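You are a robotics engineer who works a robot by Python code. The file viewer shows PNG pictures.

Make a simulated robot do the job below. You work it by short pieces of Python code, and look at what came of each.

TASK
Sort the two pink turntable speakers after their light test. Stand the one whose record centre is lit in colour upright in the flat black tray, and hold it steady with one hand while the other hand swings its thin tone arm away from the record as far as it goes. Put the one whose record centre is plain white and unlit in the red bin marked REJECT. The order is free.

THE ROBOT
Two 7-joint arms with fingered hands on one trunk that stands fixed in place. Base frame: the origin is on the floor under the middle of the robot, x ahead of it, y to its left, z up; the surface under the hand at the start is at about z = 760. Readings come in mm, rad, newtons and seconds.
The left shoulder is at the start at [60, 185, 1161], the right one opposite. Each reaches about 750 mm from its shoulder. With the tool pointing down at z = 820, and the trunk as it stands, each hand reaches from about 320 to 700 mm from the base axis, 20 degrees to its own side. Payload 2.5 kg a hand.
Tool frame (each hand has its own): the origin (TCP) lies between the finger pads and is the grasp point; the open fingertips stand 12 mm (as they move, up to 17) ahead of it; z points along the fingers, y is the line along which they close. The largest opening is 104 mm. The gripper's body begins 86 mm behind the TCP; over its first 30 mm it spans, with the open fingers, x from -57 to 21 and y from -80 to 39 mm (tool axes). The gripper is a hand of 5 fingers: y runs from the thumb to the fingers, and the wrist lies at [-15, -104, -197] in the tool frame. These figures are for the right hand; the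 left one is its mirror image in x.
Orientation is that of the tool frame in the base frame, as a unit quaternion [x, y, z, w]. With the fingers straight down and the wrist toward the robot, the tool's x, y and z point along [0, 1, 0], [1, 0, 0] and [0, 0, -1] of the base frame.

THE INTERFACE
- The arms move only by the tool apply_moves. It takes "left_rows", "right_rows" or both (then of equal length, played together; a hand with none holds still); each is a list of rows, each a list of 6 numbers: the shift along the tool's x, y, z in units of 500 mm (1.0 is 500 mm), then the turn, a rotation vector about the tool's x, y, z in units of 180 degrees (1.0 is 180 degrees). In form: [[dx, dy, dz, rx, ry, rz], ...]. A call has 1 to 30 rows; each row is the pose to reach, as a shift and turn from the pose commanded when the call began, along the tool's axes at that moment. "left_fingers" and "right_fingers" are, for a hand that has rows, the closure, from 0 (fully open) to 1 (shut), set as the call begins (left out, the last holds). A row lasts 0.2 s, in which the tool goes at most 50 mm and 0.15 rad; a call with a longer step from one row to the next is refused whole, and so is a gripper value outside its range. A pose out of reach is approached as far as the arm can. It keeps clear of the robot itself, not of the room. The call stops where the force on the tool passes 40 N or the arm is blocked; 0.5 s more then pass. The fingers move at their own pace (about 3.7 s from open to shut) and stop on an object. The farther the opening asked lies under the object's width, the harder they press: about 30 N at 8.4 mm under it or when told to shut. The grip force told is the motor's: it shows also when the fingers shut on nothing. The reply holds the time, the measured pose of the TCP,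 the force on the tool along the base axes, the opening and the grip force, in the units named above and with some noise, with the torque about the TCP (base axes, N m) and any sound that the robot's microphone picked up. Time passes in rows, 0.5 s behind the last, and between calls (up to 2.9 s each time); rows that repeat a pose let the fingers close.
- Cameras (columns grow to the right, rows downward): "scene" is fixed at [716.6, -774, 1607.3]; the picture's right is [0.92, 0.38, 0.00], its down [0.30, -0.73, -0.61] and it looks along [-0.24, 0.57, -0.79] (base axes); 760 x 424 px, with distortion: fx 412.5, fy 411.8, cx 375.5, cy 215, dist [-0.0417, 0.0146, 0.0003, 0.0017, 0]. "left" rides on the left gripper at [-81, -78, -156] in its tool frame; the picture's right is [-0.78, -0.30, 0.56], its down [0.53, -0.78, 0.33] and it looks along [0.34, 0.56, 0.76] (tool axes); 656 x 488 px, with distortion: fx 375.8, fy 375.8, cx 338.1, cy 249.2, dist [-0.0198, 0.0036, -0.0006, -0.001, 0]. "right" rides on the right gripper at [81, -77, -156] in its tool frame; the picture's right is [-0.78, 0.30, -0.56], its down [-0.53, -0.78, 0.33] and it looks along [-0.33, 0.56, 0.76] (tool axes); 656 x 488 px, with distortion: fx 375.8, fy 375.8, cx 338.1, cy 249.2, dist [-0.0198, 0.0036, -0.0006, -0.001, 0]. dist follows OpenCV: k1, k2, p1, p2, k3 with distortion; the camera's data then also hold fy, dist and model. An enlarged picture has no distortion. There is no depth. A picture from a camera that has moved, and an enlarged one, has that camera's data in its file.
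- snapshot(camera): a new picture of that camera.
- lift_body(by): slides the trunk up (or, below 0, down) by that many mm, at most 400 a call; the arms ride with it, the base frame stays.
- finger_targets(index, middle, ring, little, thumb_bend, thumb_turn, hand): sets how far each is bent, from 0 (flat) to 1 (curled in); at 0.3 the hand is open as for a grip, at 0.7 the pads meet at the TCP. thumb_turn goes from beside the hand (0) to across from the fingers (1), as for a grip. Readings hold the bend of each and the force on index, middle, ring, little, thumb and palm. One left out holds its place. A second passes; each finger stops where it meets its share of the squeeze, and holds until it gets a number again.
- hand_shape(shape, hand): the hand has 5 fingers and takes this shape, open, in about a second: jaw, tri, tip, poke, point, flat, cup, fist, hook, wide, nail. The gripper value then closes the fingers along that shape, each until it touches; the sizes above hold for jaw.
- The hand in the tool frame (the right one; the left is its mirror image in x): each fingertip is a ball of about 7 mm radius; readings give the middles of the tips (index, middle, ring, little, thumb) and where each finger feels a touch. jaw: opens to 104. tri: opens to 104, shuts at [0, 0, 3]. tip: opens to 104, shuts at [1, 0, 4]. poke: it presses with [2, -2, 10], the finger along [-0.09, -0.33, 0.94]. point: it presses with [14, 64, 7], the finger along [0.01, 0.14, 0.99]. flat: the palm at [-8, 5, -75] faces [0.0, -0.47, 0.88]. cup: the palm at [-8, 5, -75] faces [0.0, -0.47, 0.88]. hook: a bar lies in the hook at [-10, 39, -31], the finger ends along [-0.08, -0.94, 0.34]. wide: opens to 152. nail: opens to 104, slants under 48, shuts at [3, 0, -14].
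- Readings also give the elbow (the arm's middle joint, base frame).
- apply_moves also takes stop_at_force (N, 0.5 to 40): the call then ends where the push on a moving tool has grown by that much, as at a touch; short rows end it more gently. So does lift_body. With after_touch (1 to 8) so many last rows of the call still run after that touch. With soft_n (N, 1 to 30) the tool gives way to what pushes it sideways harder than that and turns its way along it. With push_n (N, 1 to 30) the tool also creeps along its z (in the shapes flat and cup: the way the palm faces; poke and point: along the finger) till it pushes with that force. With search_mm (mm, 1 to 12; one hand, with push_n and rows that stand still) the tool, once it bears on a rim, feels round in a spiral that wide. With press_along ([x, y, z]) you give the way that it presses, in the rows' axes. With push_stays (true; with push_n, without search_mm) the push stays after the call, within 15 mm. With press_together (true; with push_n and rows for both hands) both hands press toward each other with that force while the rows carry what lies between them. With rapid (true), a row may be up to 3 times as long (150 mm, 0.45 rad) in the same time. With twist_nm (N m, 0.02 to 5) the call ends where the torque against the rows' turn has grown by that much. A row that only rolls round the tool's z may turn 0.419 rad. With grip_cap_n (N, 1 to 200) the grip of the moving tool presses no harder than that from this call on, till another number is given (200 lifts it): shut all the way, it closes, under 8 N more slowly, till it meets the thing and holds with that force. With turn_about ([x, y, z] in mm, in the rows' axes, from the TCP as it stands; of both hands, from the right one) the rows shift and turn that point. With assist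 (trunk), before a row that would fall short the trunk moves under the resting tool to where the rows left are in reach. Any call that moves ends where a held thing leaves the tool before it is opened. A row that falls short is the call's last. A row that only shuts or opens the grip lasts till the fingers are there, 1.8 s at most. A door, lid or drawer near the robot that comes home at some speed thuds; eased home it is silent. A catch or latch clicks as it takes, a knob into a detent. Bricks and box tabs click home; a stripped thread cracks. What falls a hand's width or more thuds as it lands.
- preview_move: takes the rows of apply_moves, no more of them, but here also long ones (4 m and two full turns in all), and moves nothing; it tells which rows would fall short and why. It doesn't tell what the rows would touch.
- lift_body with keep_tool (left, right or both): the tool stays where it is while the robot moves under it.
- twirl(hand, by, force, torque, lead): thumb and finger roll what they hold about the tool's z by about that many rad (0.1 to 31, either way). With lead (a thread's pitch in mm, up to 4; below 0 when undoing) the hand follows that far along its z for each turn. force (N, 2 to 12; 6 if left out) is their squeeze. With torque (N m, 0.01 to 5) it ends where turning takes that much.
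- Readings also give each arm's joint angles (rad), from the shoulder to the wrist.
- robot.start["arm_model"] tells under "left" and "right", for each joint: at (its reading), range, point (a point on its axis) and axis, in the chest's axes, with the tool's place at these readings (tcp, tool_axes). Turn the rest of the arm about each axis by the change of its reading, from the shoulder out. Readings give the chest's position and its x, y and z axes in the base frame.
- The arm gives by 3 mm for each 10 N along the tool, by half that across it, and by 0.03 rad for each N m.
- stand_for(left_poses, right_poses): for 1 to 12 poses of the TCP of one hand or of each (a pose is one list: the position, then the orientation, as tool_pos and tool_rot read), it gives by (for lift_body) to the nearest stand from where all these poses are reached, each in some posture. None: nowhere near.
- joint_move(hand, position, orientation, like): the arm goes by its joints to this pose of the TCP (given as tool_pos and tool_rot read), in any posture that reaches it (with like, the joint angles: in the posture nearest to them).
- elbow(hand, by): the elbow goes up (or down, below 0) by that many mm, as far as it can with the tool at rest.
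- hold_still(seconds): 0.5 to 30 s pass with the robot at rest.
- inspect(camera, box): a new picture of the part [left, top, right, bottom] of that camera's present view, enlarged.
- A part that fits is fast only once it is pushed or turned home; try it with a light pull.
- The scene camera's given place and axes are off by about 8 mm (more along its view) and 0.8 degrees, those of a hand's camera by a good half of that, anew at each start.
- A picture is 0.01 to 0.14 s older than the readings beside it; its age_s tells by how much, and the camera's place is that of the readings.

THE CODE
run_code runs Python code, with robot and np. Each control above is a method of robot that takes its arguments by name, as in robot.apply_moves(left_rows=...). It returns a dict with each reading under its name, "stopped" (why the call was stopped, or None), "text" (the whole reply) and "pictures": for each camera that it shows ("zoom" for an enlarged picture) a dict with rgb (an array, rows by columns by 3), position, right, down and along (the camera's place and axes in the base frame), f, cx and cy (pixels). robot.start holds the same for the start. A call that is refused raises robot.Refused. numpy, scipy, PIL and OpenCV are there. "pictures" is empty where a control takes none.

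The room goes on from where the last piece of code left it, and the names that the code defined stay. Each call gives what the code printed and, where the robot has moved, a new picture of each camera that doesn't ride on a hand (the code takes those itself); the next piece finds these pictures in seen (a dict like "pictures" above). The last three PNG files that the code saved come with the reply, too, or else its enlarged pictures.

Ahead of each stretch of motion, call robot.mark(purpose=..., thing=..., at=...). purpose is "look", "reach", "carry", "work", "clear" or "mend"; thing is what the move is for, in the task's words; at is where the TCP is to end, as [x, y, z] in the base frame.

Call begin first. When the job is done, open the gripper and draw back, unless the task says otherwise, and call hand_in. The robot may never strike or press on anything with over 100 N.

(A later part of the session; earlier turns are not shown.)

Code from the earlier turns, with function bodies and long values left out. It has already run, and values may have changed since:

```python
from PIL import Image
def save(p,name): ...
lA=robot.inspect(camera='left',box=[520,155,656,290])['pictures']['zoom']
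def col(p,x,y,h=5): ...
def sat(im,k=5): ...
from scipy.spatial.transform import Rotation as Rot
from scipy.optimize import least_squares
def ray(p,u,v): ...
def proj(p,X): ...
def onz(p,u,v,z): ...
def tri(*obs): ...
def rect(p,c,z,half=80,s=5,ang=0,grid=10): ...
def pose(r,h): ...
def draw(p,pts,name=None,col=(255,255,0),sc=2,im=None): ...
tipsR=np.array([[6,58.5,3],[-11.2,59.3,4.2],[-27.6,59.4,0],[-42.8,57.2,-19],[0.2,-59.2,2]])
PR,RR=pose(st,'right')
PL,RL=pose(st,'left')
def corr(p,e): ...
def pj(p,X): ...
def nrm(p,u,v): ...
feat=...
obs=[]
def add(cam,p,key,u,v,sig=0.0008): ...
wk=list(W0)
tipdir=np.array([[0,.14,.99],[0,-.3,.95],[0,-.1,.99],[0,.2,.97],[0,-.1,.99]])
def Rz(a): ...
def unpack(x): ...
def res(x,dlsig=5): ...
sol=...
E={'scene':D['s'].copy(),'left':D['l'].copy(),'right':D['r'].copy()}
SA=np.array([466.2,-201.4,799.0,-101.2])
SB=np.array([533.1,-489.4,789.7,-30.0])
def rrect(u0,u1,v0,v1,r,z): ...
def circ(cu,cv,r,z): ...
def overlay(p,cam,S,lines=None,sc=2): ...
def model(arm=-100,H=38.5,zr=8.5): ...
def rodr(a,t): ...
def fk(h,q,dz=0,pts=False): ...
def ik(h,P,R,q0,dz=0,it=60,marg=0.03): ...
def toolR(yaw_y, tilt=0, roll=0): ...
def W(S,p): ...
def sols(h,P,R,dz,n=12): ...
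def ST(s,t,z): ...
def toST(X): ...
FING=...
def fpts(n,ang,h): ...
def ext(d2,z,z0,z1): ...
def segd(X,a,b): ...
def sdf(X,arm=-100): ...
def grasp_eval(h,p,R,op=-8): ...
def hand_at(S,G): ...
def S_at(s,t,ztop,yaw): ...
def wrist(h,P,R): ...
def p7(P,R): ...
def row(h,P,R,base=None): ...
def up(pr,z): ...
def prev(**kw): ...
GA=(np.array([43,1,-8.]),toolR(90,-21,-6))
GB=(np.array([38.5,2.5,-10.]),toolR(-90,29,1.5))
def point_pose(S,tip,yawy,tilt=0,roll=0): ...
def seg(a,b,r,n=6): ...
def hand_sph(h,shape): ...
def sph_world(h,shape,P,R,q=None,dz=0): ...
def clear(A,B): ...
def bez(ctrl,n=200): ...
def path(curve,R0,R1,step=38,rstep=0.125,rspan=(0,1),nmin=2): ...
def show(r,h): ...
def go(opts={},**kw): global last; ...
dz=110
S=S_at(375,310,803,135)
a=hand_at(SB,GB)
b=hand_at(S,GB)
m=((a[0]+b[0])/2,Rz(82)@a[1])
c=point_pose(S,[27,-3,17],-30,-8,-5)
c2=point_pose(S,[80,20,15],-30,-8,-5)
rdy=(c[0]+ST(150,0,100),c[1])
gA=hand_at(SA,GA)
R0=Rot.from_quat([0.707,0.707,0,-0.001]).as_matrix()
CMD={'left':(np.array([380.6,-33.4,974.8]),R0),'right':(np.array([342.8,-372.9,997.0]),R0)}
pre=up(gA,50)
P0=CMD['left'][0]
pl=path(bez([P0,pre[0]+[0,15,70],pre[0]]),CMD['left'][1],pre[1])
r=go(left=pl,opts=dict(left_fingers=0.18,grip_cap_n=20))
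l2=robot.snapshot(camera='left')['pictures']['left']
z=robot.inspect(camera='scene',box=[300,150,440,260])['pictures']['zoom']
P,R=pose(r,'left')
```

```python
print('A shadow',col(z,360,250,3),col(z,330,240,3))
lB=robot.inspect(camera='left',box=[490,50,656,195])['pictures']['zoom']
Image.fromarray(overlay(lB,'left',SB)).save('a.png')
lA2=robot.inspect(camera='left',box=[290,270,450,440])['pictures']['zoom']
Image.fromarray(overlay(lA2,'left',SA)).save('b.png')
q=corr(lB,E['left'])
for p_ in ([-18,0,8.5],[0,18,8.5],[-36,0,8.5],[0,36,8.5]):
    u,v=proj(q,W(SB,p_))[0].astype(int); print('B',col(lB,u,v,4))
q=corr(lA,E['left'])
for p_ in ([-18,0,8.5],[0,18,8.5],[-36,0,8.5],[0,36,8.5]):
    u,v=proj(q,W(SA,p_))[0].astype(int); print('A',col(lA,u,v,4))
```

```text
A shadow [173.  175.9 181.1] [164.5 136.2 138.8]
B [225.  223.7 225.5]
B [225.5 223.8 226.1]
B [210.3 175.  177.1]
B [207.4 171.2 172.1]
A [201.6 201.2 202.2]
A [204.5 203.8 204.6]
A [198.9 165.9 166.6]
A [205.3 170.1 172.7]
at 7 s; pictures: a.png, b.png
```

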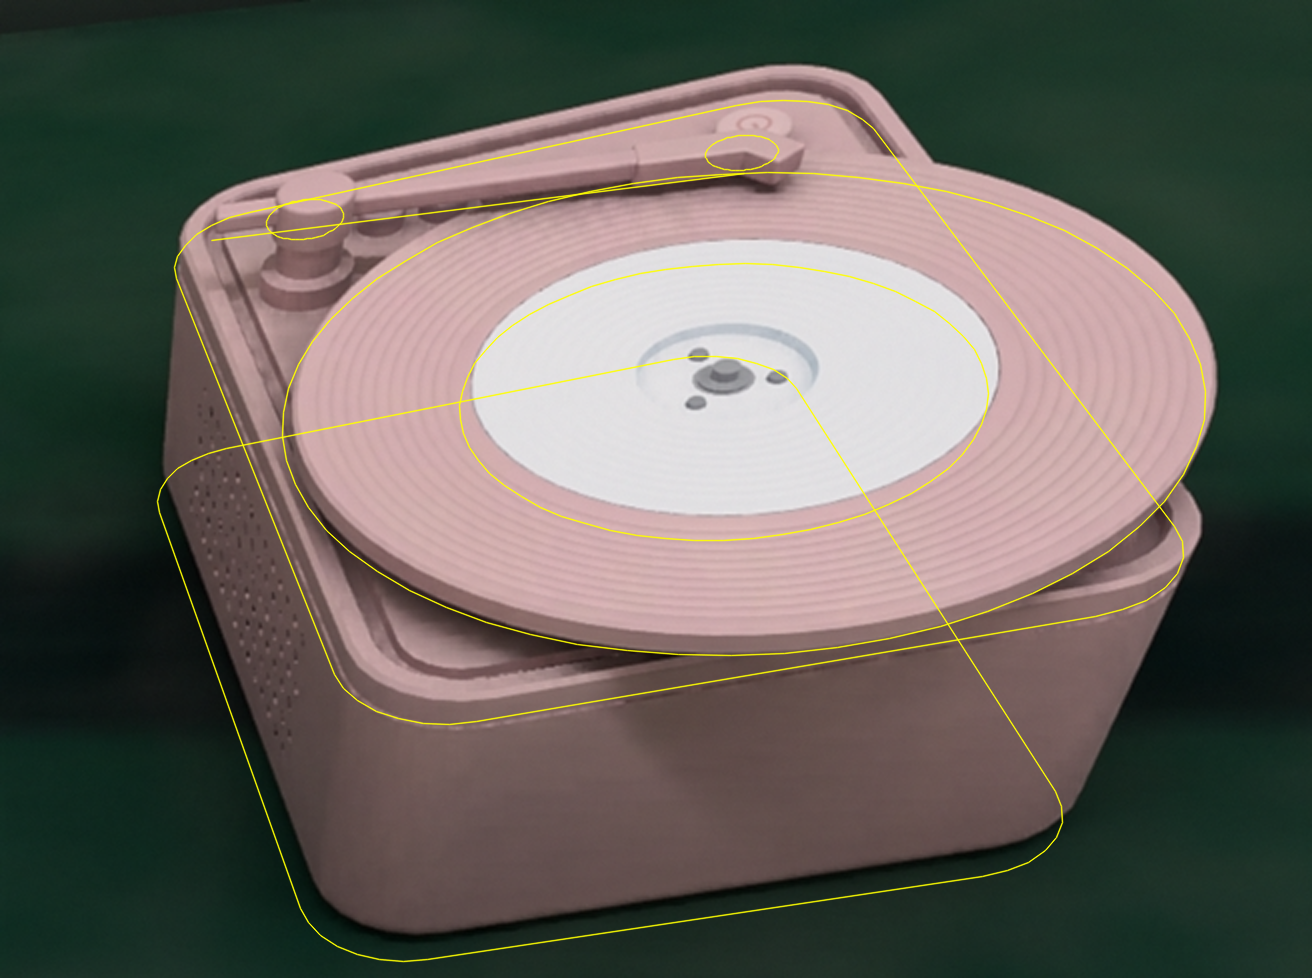

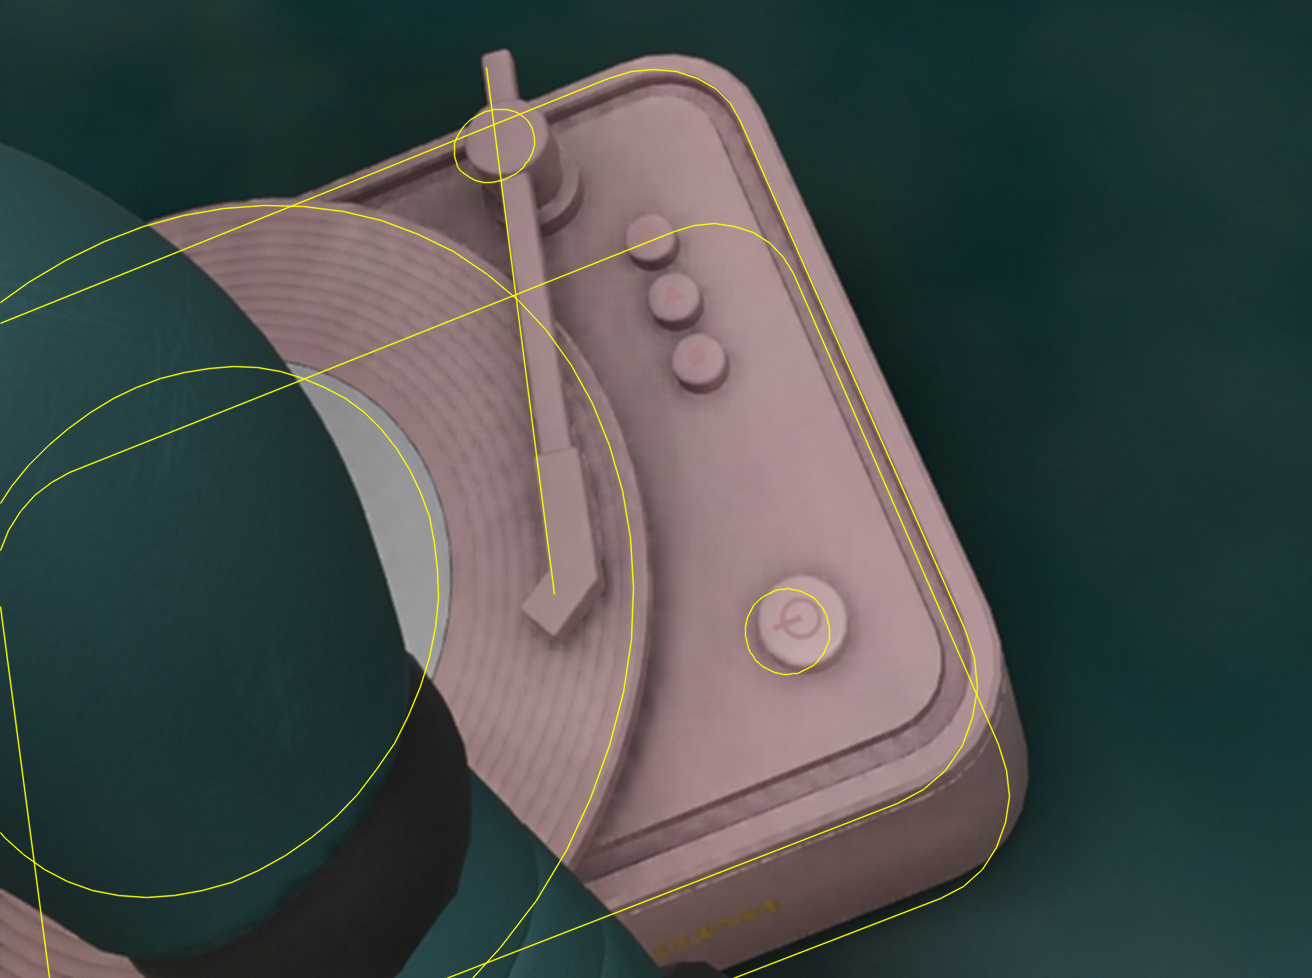

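```python
for k,(u,v) in dict(sp=(726,367),pv=(316,188),pw=(754,124)).items(): add('l',lB,('S','B',k),u/2-.5,v/2-.5,0.002)
for k,(u,v) in dict(pv=(507,137),pw=(803,618),b1=(653,238),b2=(675,297),b3=(700,360)).items(): add('l',lA2,('S','A',k),u/2-.5,v/2-.5,0.002)
fkeys=['sp','pv','pw','b1','b2','b3','tl','hd']
def unpack(x):
    d={'s':x[0:6],'l':x[6:12],'r':x[12:18],'A':x[18:22],'B':x[22:26],'dl':x[26],'caps':x[27:36].reshape(3,3)}
    d['f']={k:x[36+3*i:39+3*i] for i,k in enumerate(fkeys)}; n=36+3*len(fkeys)
    d['w']={k:x[n+3*i:n+3+3*i] for i,k in enumerate(wk)}; return d
def res(x,dlsig=5):
    d=unpack(x); out=[]
    for cam,p,key,n,sig in obs:
        if key[0]=='S': X=d[key[1]][:3]+Rz(d[key[1]][3])@d['f'][key[2]]
        elif key[0]=='W': X=d['w'][key[1]]
        elif key[0]=='K': X=key[1]+d['dl']*key[2]
        else:
            t=tipsR[key[2]]+d['dl']*tipdir[key[2]] if key[0]=='T' else d['caps'][key[2]]
            X=PR+RR@t if key[1]=='R' else PL+RL@(t*[-1,1,1])
        out+=list((pj(corr(p,d[cam]),X)-n)/sig)
    out+=list(d['s']/[5,5,9,.5,.5,.5])+list(d['l']/[3,3,4,.3,.3,.3])+list(d['r']/[3,3,4,.3,.3,.3])+[d['dl']/dlsig]
    out+=list((d['f']['sp']-feat['sp'])/0.01)+[(d['f']['b1'][0]-d['f']['pw'][0])/0.05]
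    for k in fkeys: out+=list((d['f'][k]-feat[k])/20)
    out+=[(d['w']['patch'][2]-760)/5,(d['w']['bin1'][2]-d['w']['bin2'][2]),(d['w']['bin3'][2]-d['w']['bin2'][2]),d['w']['t1'][2]-d['w']['t2'][2]]
    return np.array(out)
P,R=pose(last,'left'); T=P+np.array(last['left_fingertips'])@R.T
add('s',z,('K',T[4],R@tipdir[4]),523/2-.5,440/2-.5,0.0015); add('s',z,('K',T[0],R@tipdir[0]),874/2-.5,619/2-.5,0.0015)
sol=least_squares(res,sol.x,args=(3,),loss='soft_l1'); D=unpack(sol.x); print(sol.cost)
for k,v in D.items(): print(' ',k,v)
```

```text
13.591015837050632
  s [ 0.877 -6.656 -2.268 -0.258 -0.18   0.138]
  l [-5.667 -2.282 -2.845  0.246  0.435 -0.248]
  r [ 3.907 -0.003 -4.426 -0.057  0.162 -0.49 ]
  A [ 465.967 -202.666  765.313 -101.053]
  B [ 533.356 -490.743  758.462  -30.009]
  dl 0.4949669221018633
  caps [[ 16.659  43.934 -35.788]
 [ 14.72   52.667 -11.892]
 [ 10.653 -53.378 -19.272]]
  f {'sp': array([-0., -0., 45.]), 'pv': array([45.042, 34.272, 50.256]), 'pw': array([ 55.424, -21.642,  39.535]), 'b1': array([55.424, 22.591, 38.791]), 'b2': array([55.358, 14.963, 38.819]), 'b3': array([55.377,  7.189, 38.715]), 'tl': array([48., 45., 50.]), 'hd': array([ 31., -14.,  50.])}
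  w {'patch': array([ 500.019, -100.131,  762.373]), 'bin2': array([ 646.512, -159.539,  833.004]), 'bin3': array([834.483,  27.883, 833.019]), 'bin1': array([532.005, -47.183, 832.968]), 't1': array([360.447,  27.468, 781.391]), 't2': array([469.079, -80.891, 781.31 ])}
at 7 s; pictures: none, as the robot has not moved
```

```python
E={'scene':D['s'].copy(),'left':D['l'].copy(),'right':D['r'].copy()}
SA=np.array([466.0,-202.6,801.2,-101.1]); SB=np.array([533.4,-490.7,794.0,-30.0])
gA=hand_at(SA,(np.array([43,2,-9.]),GA[1])); tgt=gA[0]+[0.7,1.3,1.0]
r=go(left=path(bez([CMD['left'][0],tgt]),CMD['left'][1],gA[1],step=15))
if r['stopped'] is None and max(r['left_finger forces'])<1:
    r=robot.finger_targets(middle=0.7,ring=0.7,thumb_bend=0.7,hand='left'); show(r,'left')
l3=robot.snapshot(camera='left')['pictures']['left']
Image.fromarray(overlay(l3,'left',SA)).save('a.png')
z=robot.inspect(camera='scene',box=[320,180,420,260])['pictures']['zoom']
Image.fromarray(overlay(z,'scene',SA)).save('b.png')
```

```text
left rows 4 err [-0.1  0.9  0.5] [ 0.002 -0.001 -0.002]
t 9.2 stopped None
   left_tool_pos [460.3, -243.0, 793.7]
   left_tool_rot [0.765, 0.616, -0.107, 0.155]
   left_ft_force [0.6, 0.6, 0.5]
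   left_ft_torque [-0.01, 0.0, 0.0]
   left_finger_gap 124.4
   left_finger_force 0.2
   left_shape wide
   left_bend [0.25, 0.24, 0.23, 0.17, 0.0, 1.0]
   left_finger forces [0.0, 0.0, 0.0, 0.0, 0.1, 0.0]
   left_fingertips [[-5.9, 68.6, -2.6], [11.2, 70.1, -2.2], [28.8, 70.3, -6.6], [43.2, 67.0, -25.2], [0.0, -69.8, -3.5]]
   left_joint angles [1.344, -0.18, -1.656, 1.302, -2.525, 1.025, -1.471]
   left_elbow [315.6, 119.9, 989.7]
   left joints allow a turn about the tool's z of [0.698, -0.349]
   chest position [4.0, -3.5, 1051.9]
t 10.5 stopped None
   left_tool_pos [460.4, -242.8, 794.0]
   left_tool_rot [0.765, 0.615, -0.106, 0.157]
   left_ft_force [-0.3, 0.0, 2.1]
   left_mean force [-0.1, -0.22, 0.29]
   left_ft_torque [0.01, -0.11, -0.1]
   left_finger_gap 95.1
   left_finger_force 14.7
   left_shape fingers
   left_bend [0.25, 0.33, 0.36, 0.17, 0.33, 0.98]
   left_finger forces [0.0, 6.6, 8.0, 0.0, 14.8, 0.1]
   left_fingertips [[-5.9, 68.6, -2.6], [14.2, 54.3, 6.0], [34.0, 50.9, 0.5], [45.1, 67.1, -26.7], [-1.2, -40.1, 5.8]]
   left_touch [None, [12.7, 49.5, 5.8], [33.5, 47.0, 0.5], None, [-1.1, -34.2, -0.8]]
   left_joint angles [1.344, -0.176, -1.658, 1.307, -2.531, 1.021, -1.471]
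   left_elbow [317.8, 118.0, 992.2]
   chest position [3.8, -3.6, 1051.9]
at 11 s; pictures: scene, a.png, b.png
```

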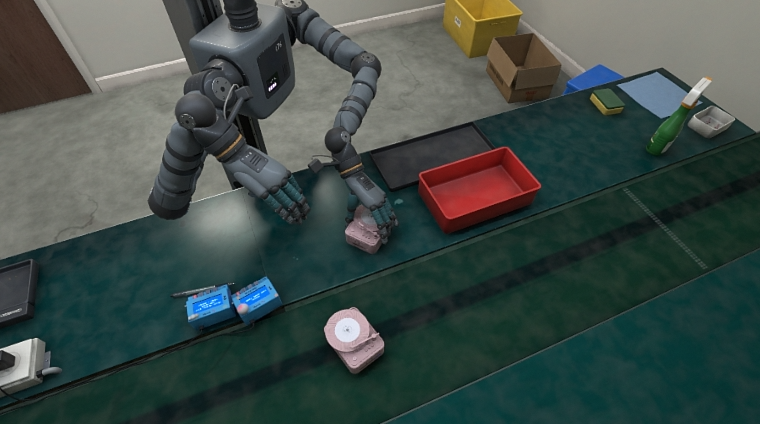

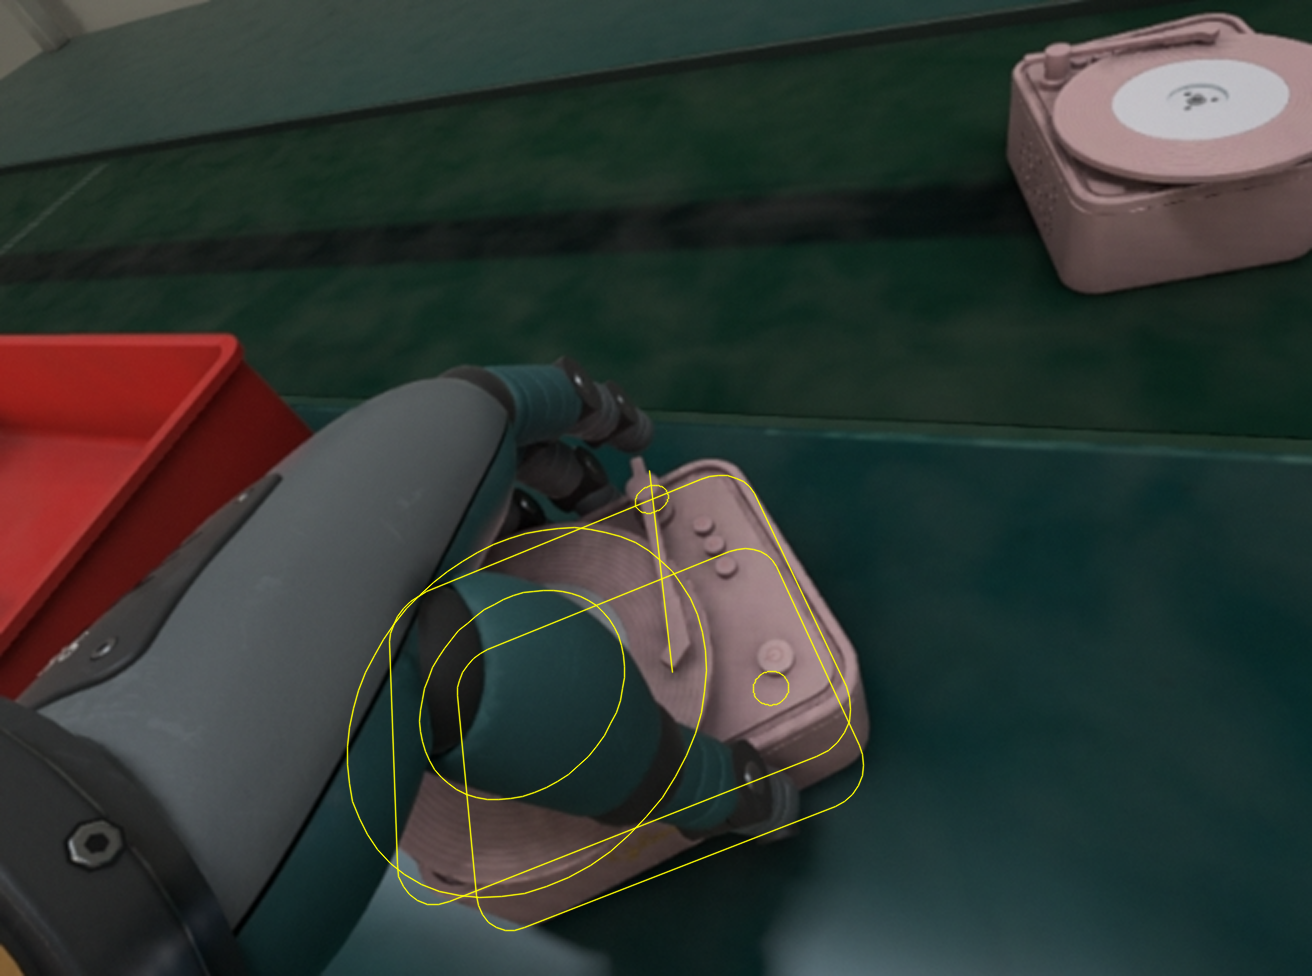

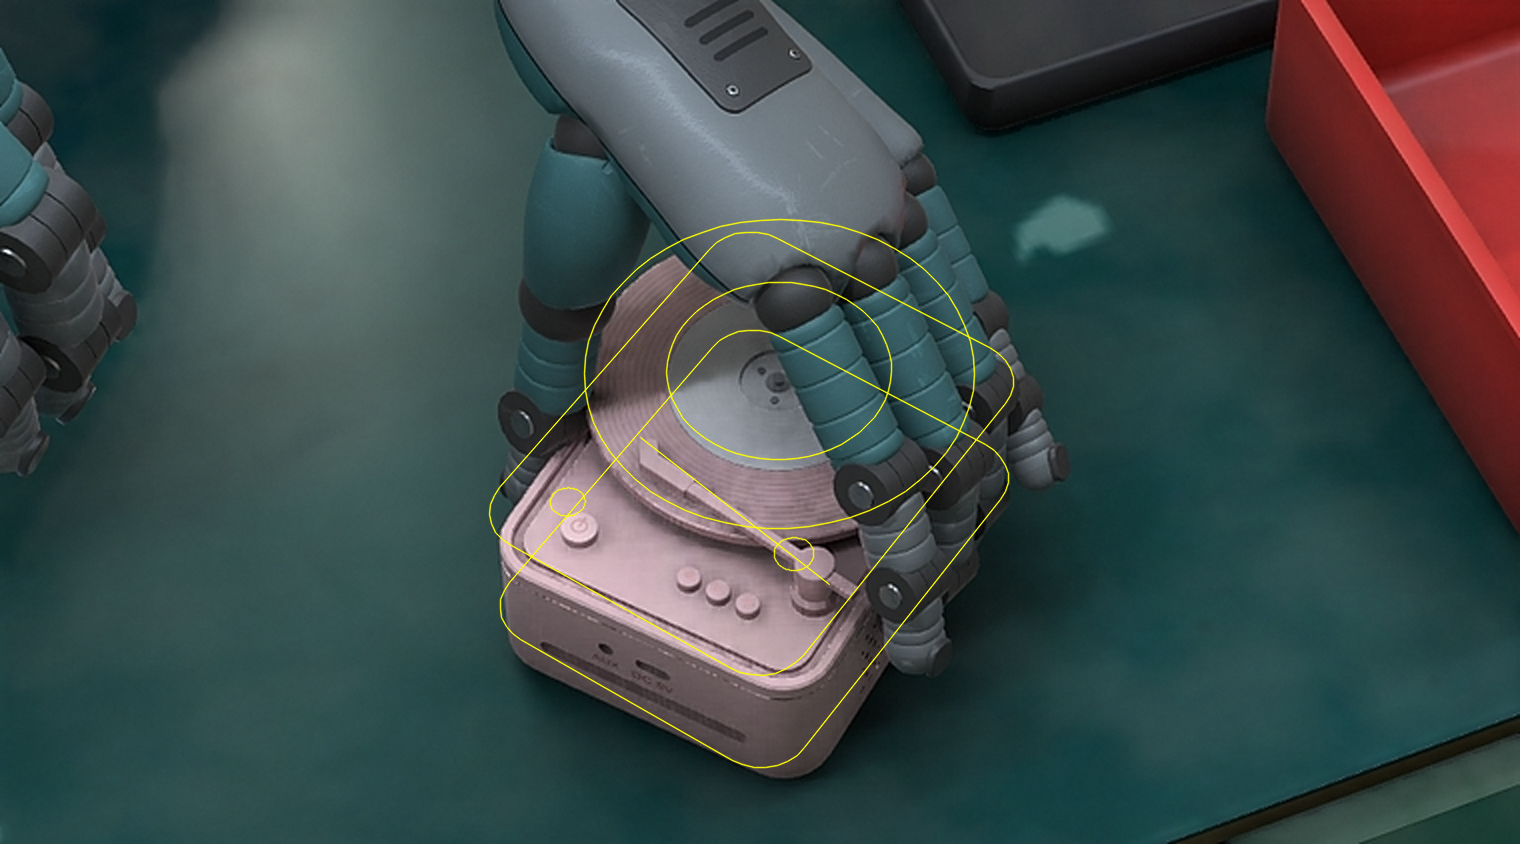

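```python
FE={'sp':[0,0,8.8],'pv':[45.0,34.3,14.0],'pw':[55.4,-21.6,3.3],'b1':[55.4,22.6,2.6],'b2':[55.4,14.9,2.6],'b3':[55.4,7.2,2.6]}
def fitS(views,S0,flat=False):
    def f(x):
        R=Rot.from_rotvec(np.radians([x[4],x[5],0])).as_matrix()@Rz(x[3]); o=[]
        for p,cam,d in views:
            q=corr(p,E[cam])
            for k,(u,v) in d.items():
                X=x[:3]+R@FE[k]; o+=list((pj(q,X)-nrm(p,u,v))*np.linalg.norm(X-q['position']))
        return np.r_[o,x[4:]*(100 if flat else 0.02)]
    s=least_squares(f,np.r_[S0,0,0]); return s.x,np.abs(s.fun).max()
def h2(d): return {k:(u/2-.5,v/2-.5) for k,(u,v) in d.items()}
x,e=fitS([(l3,'left',h2(dict(pv=(644,486),pw=(775,656),b1=(703,524),b2=(714,544),b3=(726,567)))),(z,'scene',h2(dict(pv=(813,564),pw=(579,527),b1=(748,604),b2=(718,591),b3=(688,578))))],SA,True); print(x,e)
SA2=x[:4]
GA2=(Rz(SA2[3]).T@(CMD['left'][0]-SA2[:3]),Rz(SA2[3]).T@CMD['left'][1]); print(GA2[0])
for s_,t_,yaw in ((430,488,-80),(432,488,-75)):
    S=S_at(s_,t_,804,yaw); P,R=hand_at(S,GA2)
    X=toST(np.vstack([S[:3]+L@Rz(S[3]).T for L in model()]))
    F=np.vstack([np.c_[toST(P+fpts(n,a_,'left')[0]@R.T),fpts(n,a_,'left')[1]] for n,a_ in zip(FING,(-8,-5,-5,-9,1))]); F=F[F[:,2]-F[:,3]<836]
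    print(np.linalg.norm(wrist('left',P,R)-[62,184,1051]).round(),'spk',(X[:,0].min()-346).round(),(X[:,1].min()-413).round(),(566-X[:,1].max()).round(),'fing',((F[:,0]-F[:,3]).min()-346).round(),((F[:,1]-F[:,3]).min()-413).round(),(566-(F[:,1]+F[:,3]).max()).round())
binA=hand_at(S_at(432,488,804,-78),GA2)
robot.mark(purpose='carry',thing='the unlit speaker, to the red bin marked REJECT',at=[float(v) for v in binA[0]])
P0,R0=CMD['left']
r=go(left=path(bez([P0,P0+[0,0,30]]),R0,R0,step=12))
l4=robot.snapshot(camera='left')['pictures']['left']
Image.fromarray(overlay(l4,'left',SA2+[0,0,30,0])).save('a.png')
z=robot.inspect(camera='scene',box=[320,175,420,255])['pictures']['zoom']
Image.fromarray(overlay(z,'scene',SA2+[0,0,30,0])).save('b.png')
```

```text
[ 467.349 -205.116  800.948  -96.243    0.      -0.   ] 0.641625249145886
[39.292 -2.708 -7.748]
496.0 spk 23.0 11.0 14.0 fing 13.0 32.0 8.0
498.0 spk 26.0 11.0 14.0 fing 13.0 36.0 11.0
left rows 4 err [-0.4  0.1  0.9] [-0.001 -0.001 -0.   ]
t 11.7 stopped None
   left_tool_pos [460.0, -243.8, 824.1]
   left_tool_rot [0.764, 0.616, -0.108, 0.156]
   left_ft_force [-0.2, -0.4, -2.5]
   left_ft_torque [-0.03, -0.01, -0.01]
   left_finger_gap 94.3
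   left_finger_force 16.7
   left_shape fingers
   left_bend [0.25, 0.32, 0.35, 0.16, 0.32, 0.98]
   left_finger forces [0.1, 7.9, 9.0, 0.0, 16.6, 0.0]
   left_fingertips [[-5.9, 68.6, -2.6], [15.0, 54.2, 5.5], [34.8, 52.0, -0.2], [45.1, 67.1, -26.7], [-1.7, -40.4, 5.5]]
   left_touch [None, [14.5, 50.5, 5.6], [34.6, 47.8, -0.2], None, [-1.8, -32.0, -3.7]]
   left_joint angles [1.407, -0.169, -1.613, 1.342, -2.461, 1.072, -1.496]
   left_elbow [319.3, 120.4, 1009.0]
   left joints allow a turn about the tool's z of [0.698, -0.349]
   chest position [4.2, -3.6, 1051.8]
at 12 s; pictures: scene, a.png, b.png
```

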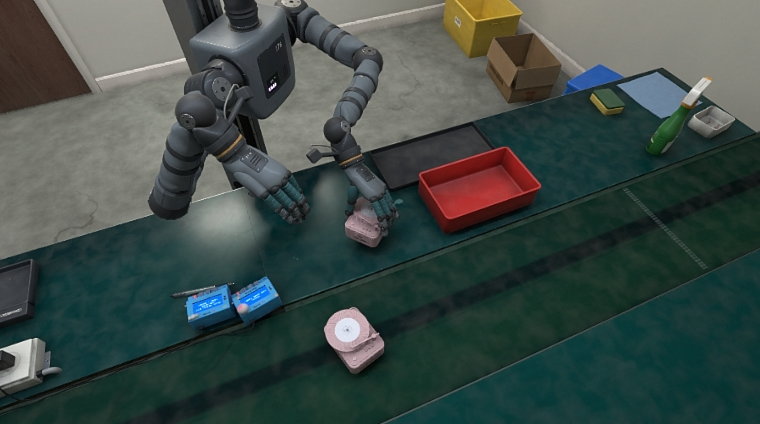

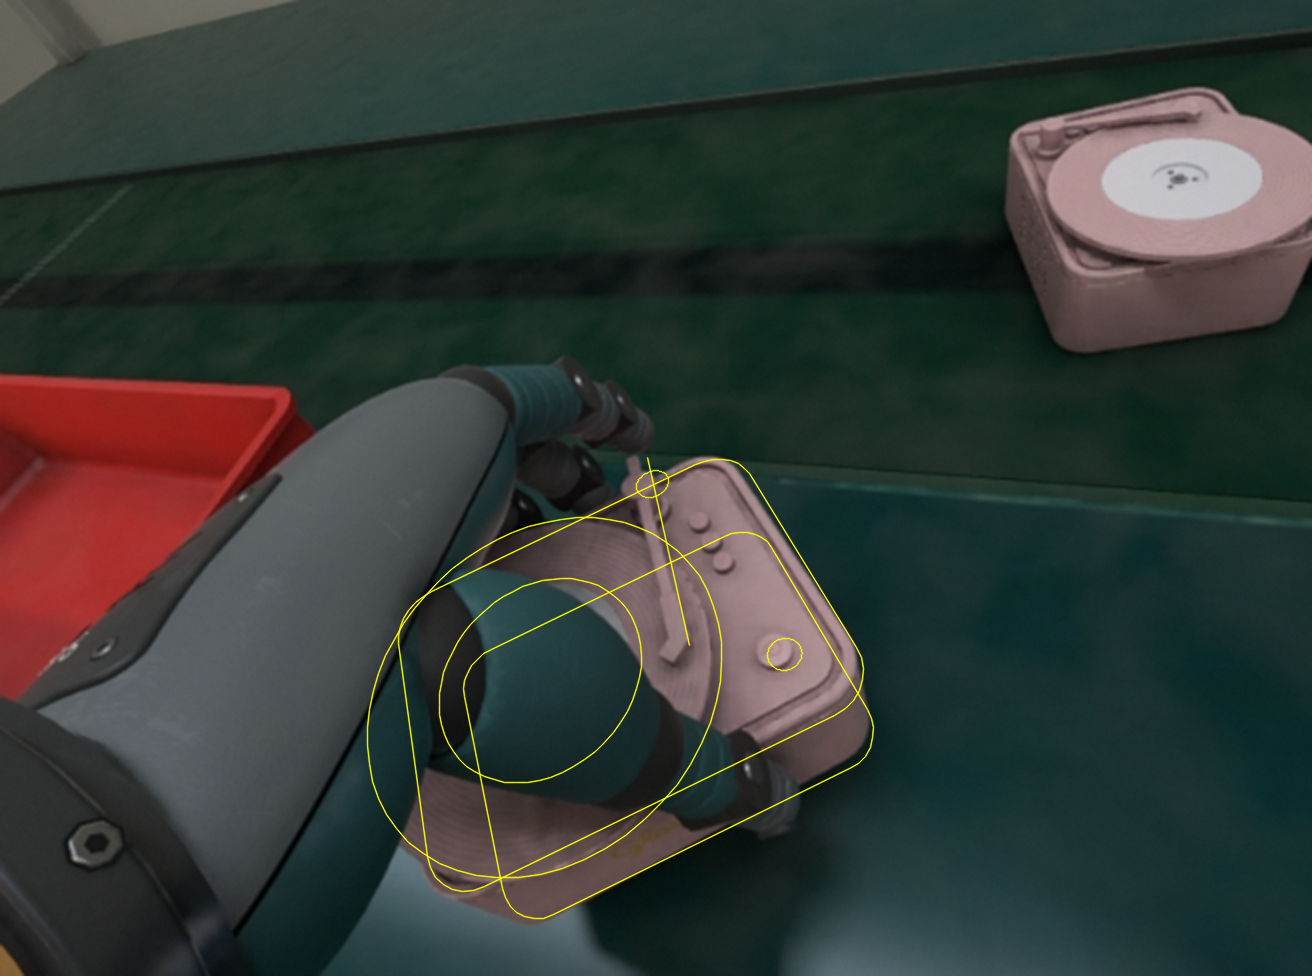

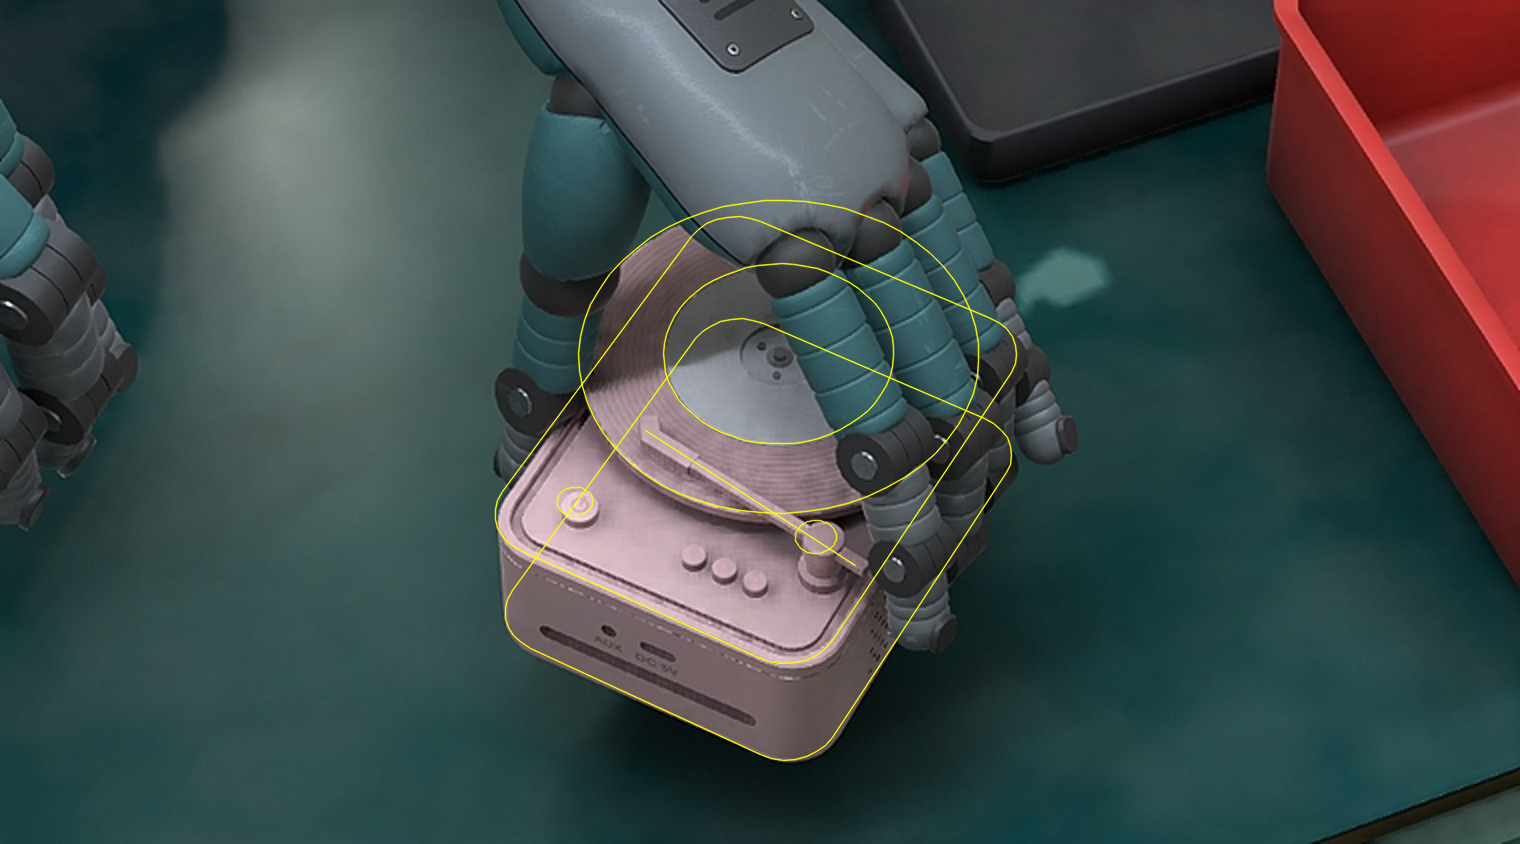

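```python
P0,R0=CMD['left']; ab=up(binA,88)
pl=path(bez([P0,P0+[5,5,95],ab[0]+[-60,-70,30],ab[0]+[0,0,25],ab[0]]),R0,ab[1],step=28)
print(prev(left=pl+[binA])['text'].split('left fingertips')[0]); print(np.array([toST(p[0]) for p in pl]).round())
r=go(left=pl)
Sb=S_at(432,488,804+88,-78)
l5=robot.snapshot(camera='left')['pictures']['left']
Image.fromarray(overlay(l5,'left',Sb)).save('a.png')
z=robot.inspect(camera='scene',box=[400,120,550,240])['pictures']['zoom']
Image.fromarray(overlay(z,'scene',Sb)).save('b.png')
```

```text
every row is in reach

[[155. 498. 835.]
 [161. 498. 851.]
 [174. 499. 867.]
 [192. 500. 880.]
 [216. 502. 891.]
 [241. 503. 899.]
 [269. 504. 903.]
 [296. 505. 906.]
 [323. 505. 907.]
 [349. 505. 906.]
 [372. 505. 904.]
 [392. 505. 900.]
 [407. 504. 894.]
 [414. 504. 884.]]
left rows 14 err [ 0.3 -0.7  1.5] [ 0.002 -0.001 -0.005]
t 15.0 stopped None
   left_tool_pos [649.2, -64.2, 885.8]
   left_tool_rot [0.659, 0.728, -0.081, 0.17]
   left_ft_force [0.1, 0.5, -1.0]
   left_ft_torque [-0.07, 0.02, 0.01]
   left_finger_gap 94.3
   left_finger_force 17.2
   left_shape fingers
   left_bend [0.25, 0.32, 0.35, 0.16, 0.32, 0.98]
   left_finger forces [0.0, 7.8, 9.0, 0.1, 16.9, 0.0]
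   left_fingertips [[-5.9, 68.6, -2.6], [15.0, 54.2, 5.5], [34.8, 52.0, -0.2], [45.1, 67.1, -26.7], [-1.7, -40.4, 5.5]]
   left_touch [None, [15.1, 50.6, 5.6], [34.0, 48.2, 0.3], None, [-1.5, -33.8, -4.4]]
   left_joint angles [1.557, 0.082, -1.525, 0.944, -2.14, 0.932, -1.881]
   left_elbow [333.5, 183.5, 1049.5]
   left joints allow a turn about the tool's z of [0.524, -0.524]
   chest position [4.1, -1.5, 1049.9]
at 15 s; pictures: scene, a.png, b.png
```

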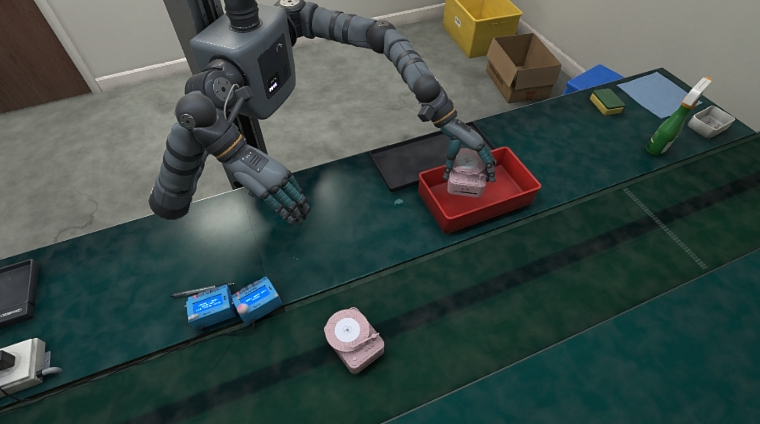

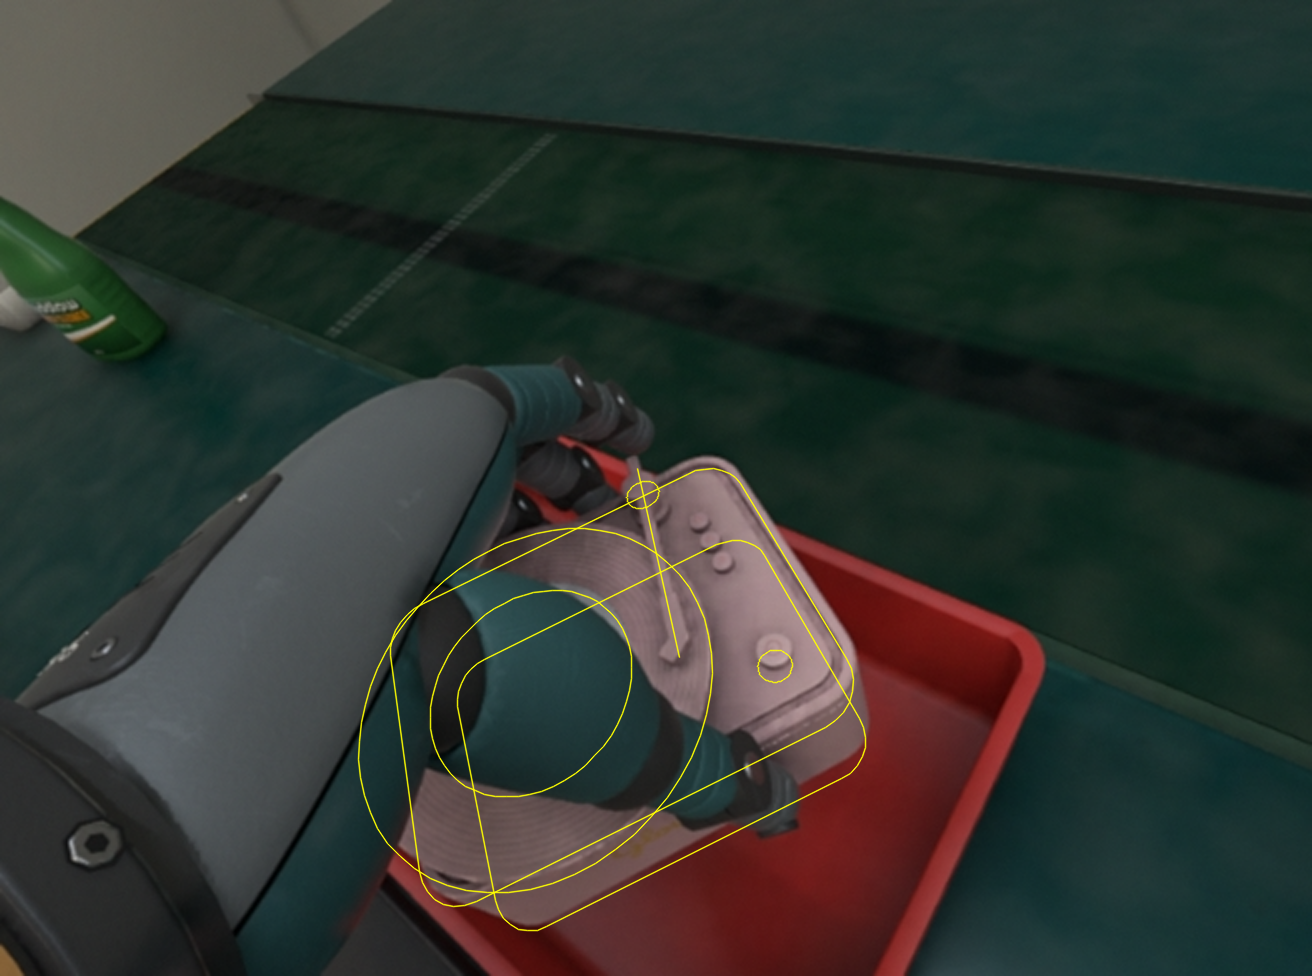

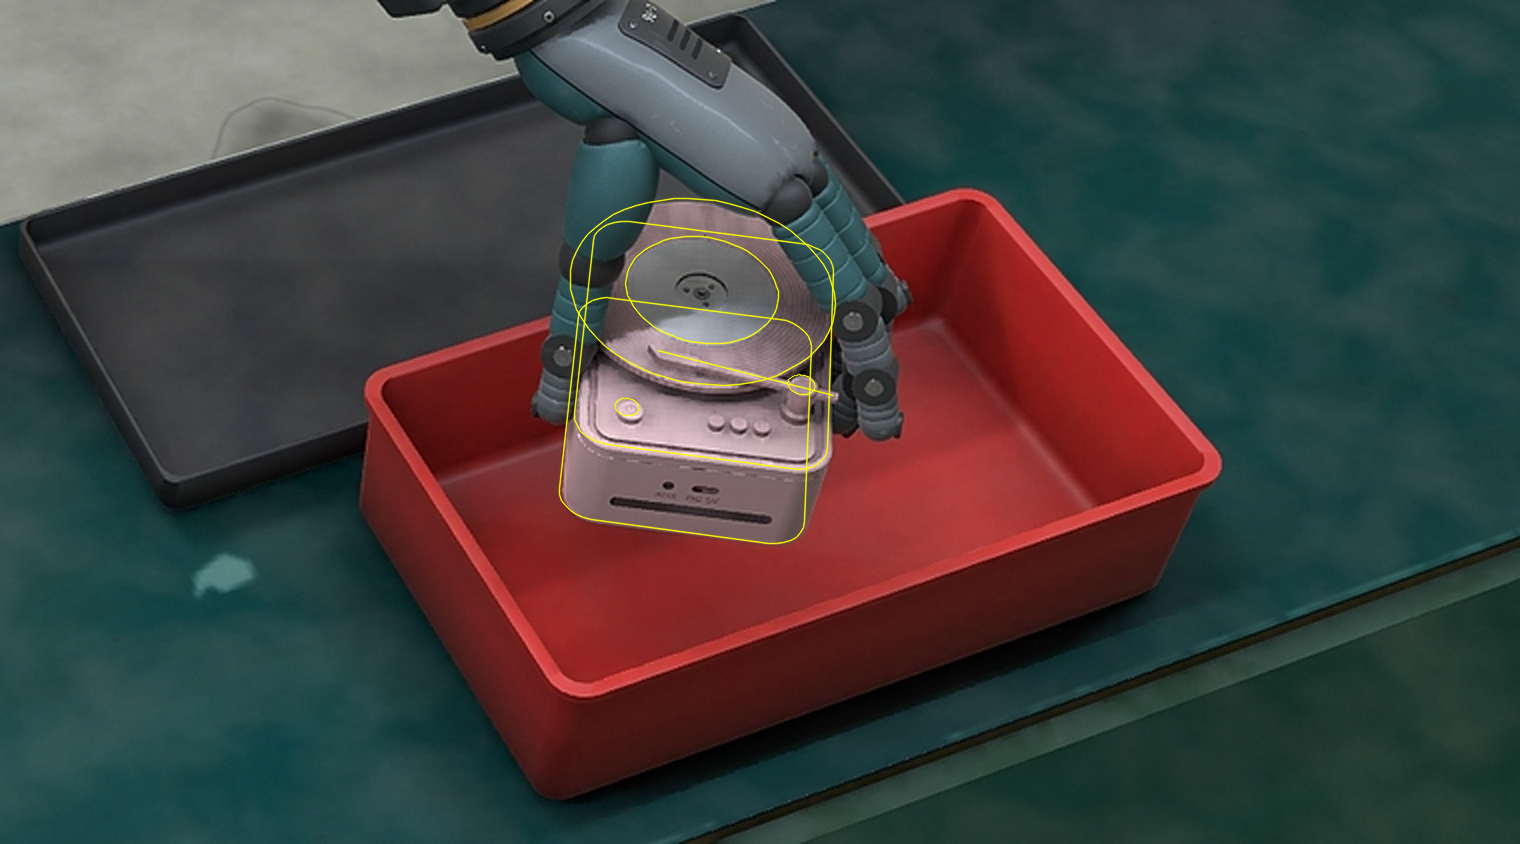

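```python
P0,R0=CMD['left']
r=go(left=path(bez([P0,binA[0]+[0,0,12]]),R0,R0,step=20))
if r['stopped'] is None:
    r=go(left=[up(binA,h) for h in (8,5,2.5,0.5,-1,-2.5,-4,-5.5)],opts=dict(stop_at_force=4))
l5=robot.snapshot(camera='left')['pictures']['left']
Sb=S_at(432,488,804,-78)
Image.fromarray(overlay(l5,'left',Sb)).save('a.png')
z=robot.inspect(camera='scene',box=[400,120,550,240])['pictures']['zoom']
Image.fromarray(overlay(z,'scene',Sb)).save('b.png')
```

```text
left rows 5 err [-1.5  1.3  1.8] [ 0.004 -0.002 -0.004]
t 16.5 stopped None
   left_tool_pos [647.4, -62.2, 810.1]
   left_tool_rot [0.659, 0.729, -0.08, 0.17]
   left_ft_force [-0.7, 0.3, -3.1]
   left_ft_torque [-0.07, 0.03, 0.01]
   left_finger_gap 94.3
   left_finger_force 16.6
   left_shape fingers
   left_bend [0.25, 0.32, 0.35, 0.16, 0.32, 0.98]
   left_finger forces [0.0, 7.8, 9.0, 0.0, 16.8, 0.0]
   left_fingertips [[-5.9, 68.6, -2.6], [15.0, 54.2, 5.5], [34.8, 52.0, -0.2], [45.1, 67.1, -26.7], [-1.7, -40.4, 5.5]]
   left_touch [None, [13.6, 51.2, 5.7], [34.5, 48.0, -0.1], None, [-1.8, -33.1, -4.2]]
   left_joint angles [1.422, 0.068, -1.593, 0.901, -2.251, 0.798, -1.805]
   left_elbow [328.1, 185.1, 1012.9]
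   left joints allow a turn about the tool's z of [0.349, -0.524]
   chest position [4.2, -1.5, 1049.9]
left rows 8 err [-0.2 -0.6  7.2] [ 0.006 -0.01  -0.004]
t 18.5 stopped stopped in row 7 (left hand): the force on the tool changed by as much as was asked; the commanded pose now lies on the row's line, as far along as the tool got
   left_tool_pos [648.7, -64.1, 798.0]
   left_tool_rot [0.659, 0.728, -0.077, 0.172]
   left_ft_force [-0.4, 0.2, 0.0]
   left_ft_torque [0.02, -0.1, 0.04]
   left_finger_gap 93.6
   left_finger_force 16.7
   left_shape fingers
   left_bend [0.25, 0.32, 0.35, 0.16, 0.32, 0.98]
   left_finger forces [0.0, 7.5, 8.9, 0.0, 17.1, 0.0]
   left_fingertips [[-5.9, 68.6, -2.6], [15.0, 54.2, 5.5], [34.8, 52.0, -0.2], [45.1, 67.1, -26.7], [-1.8, -38.4, 5.7]]
   left_touch [None, [13.6, 50.8, 4.6], [34.6, 48.0, 0.4], None, [-2.0, -33.1, -4.3]]
   left_joint angles [1.4, 0.051, -1.606, 0.864, -2.271, 0.764, -1.799]
   left_elbow [325.7, 180.1, 1001.9]
   left joints allow a turn about the tool's z of [0.349, -0.524]
   chest position [3.6, -1.5, 1049.9]
at 18 s; pictures: scene, a.png, b.png
```

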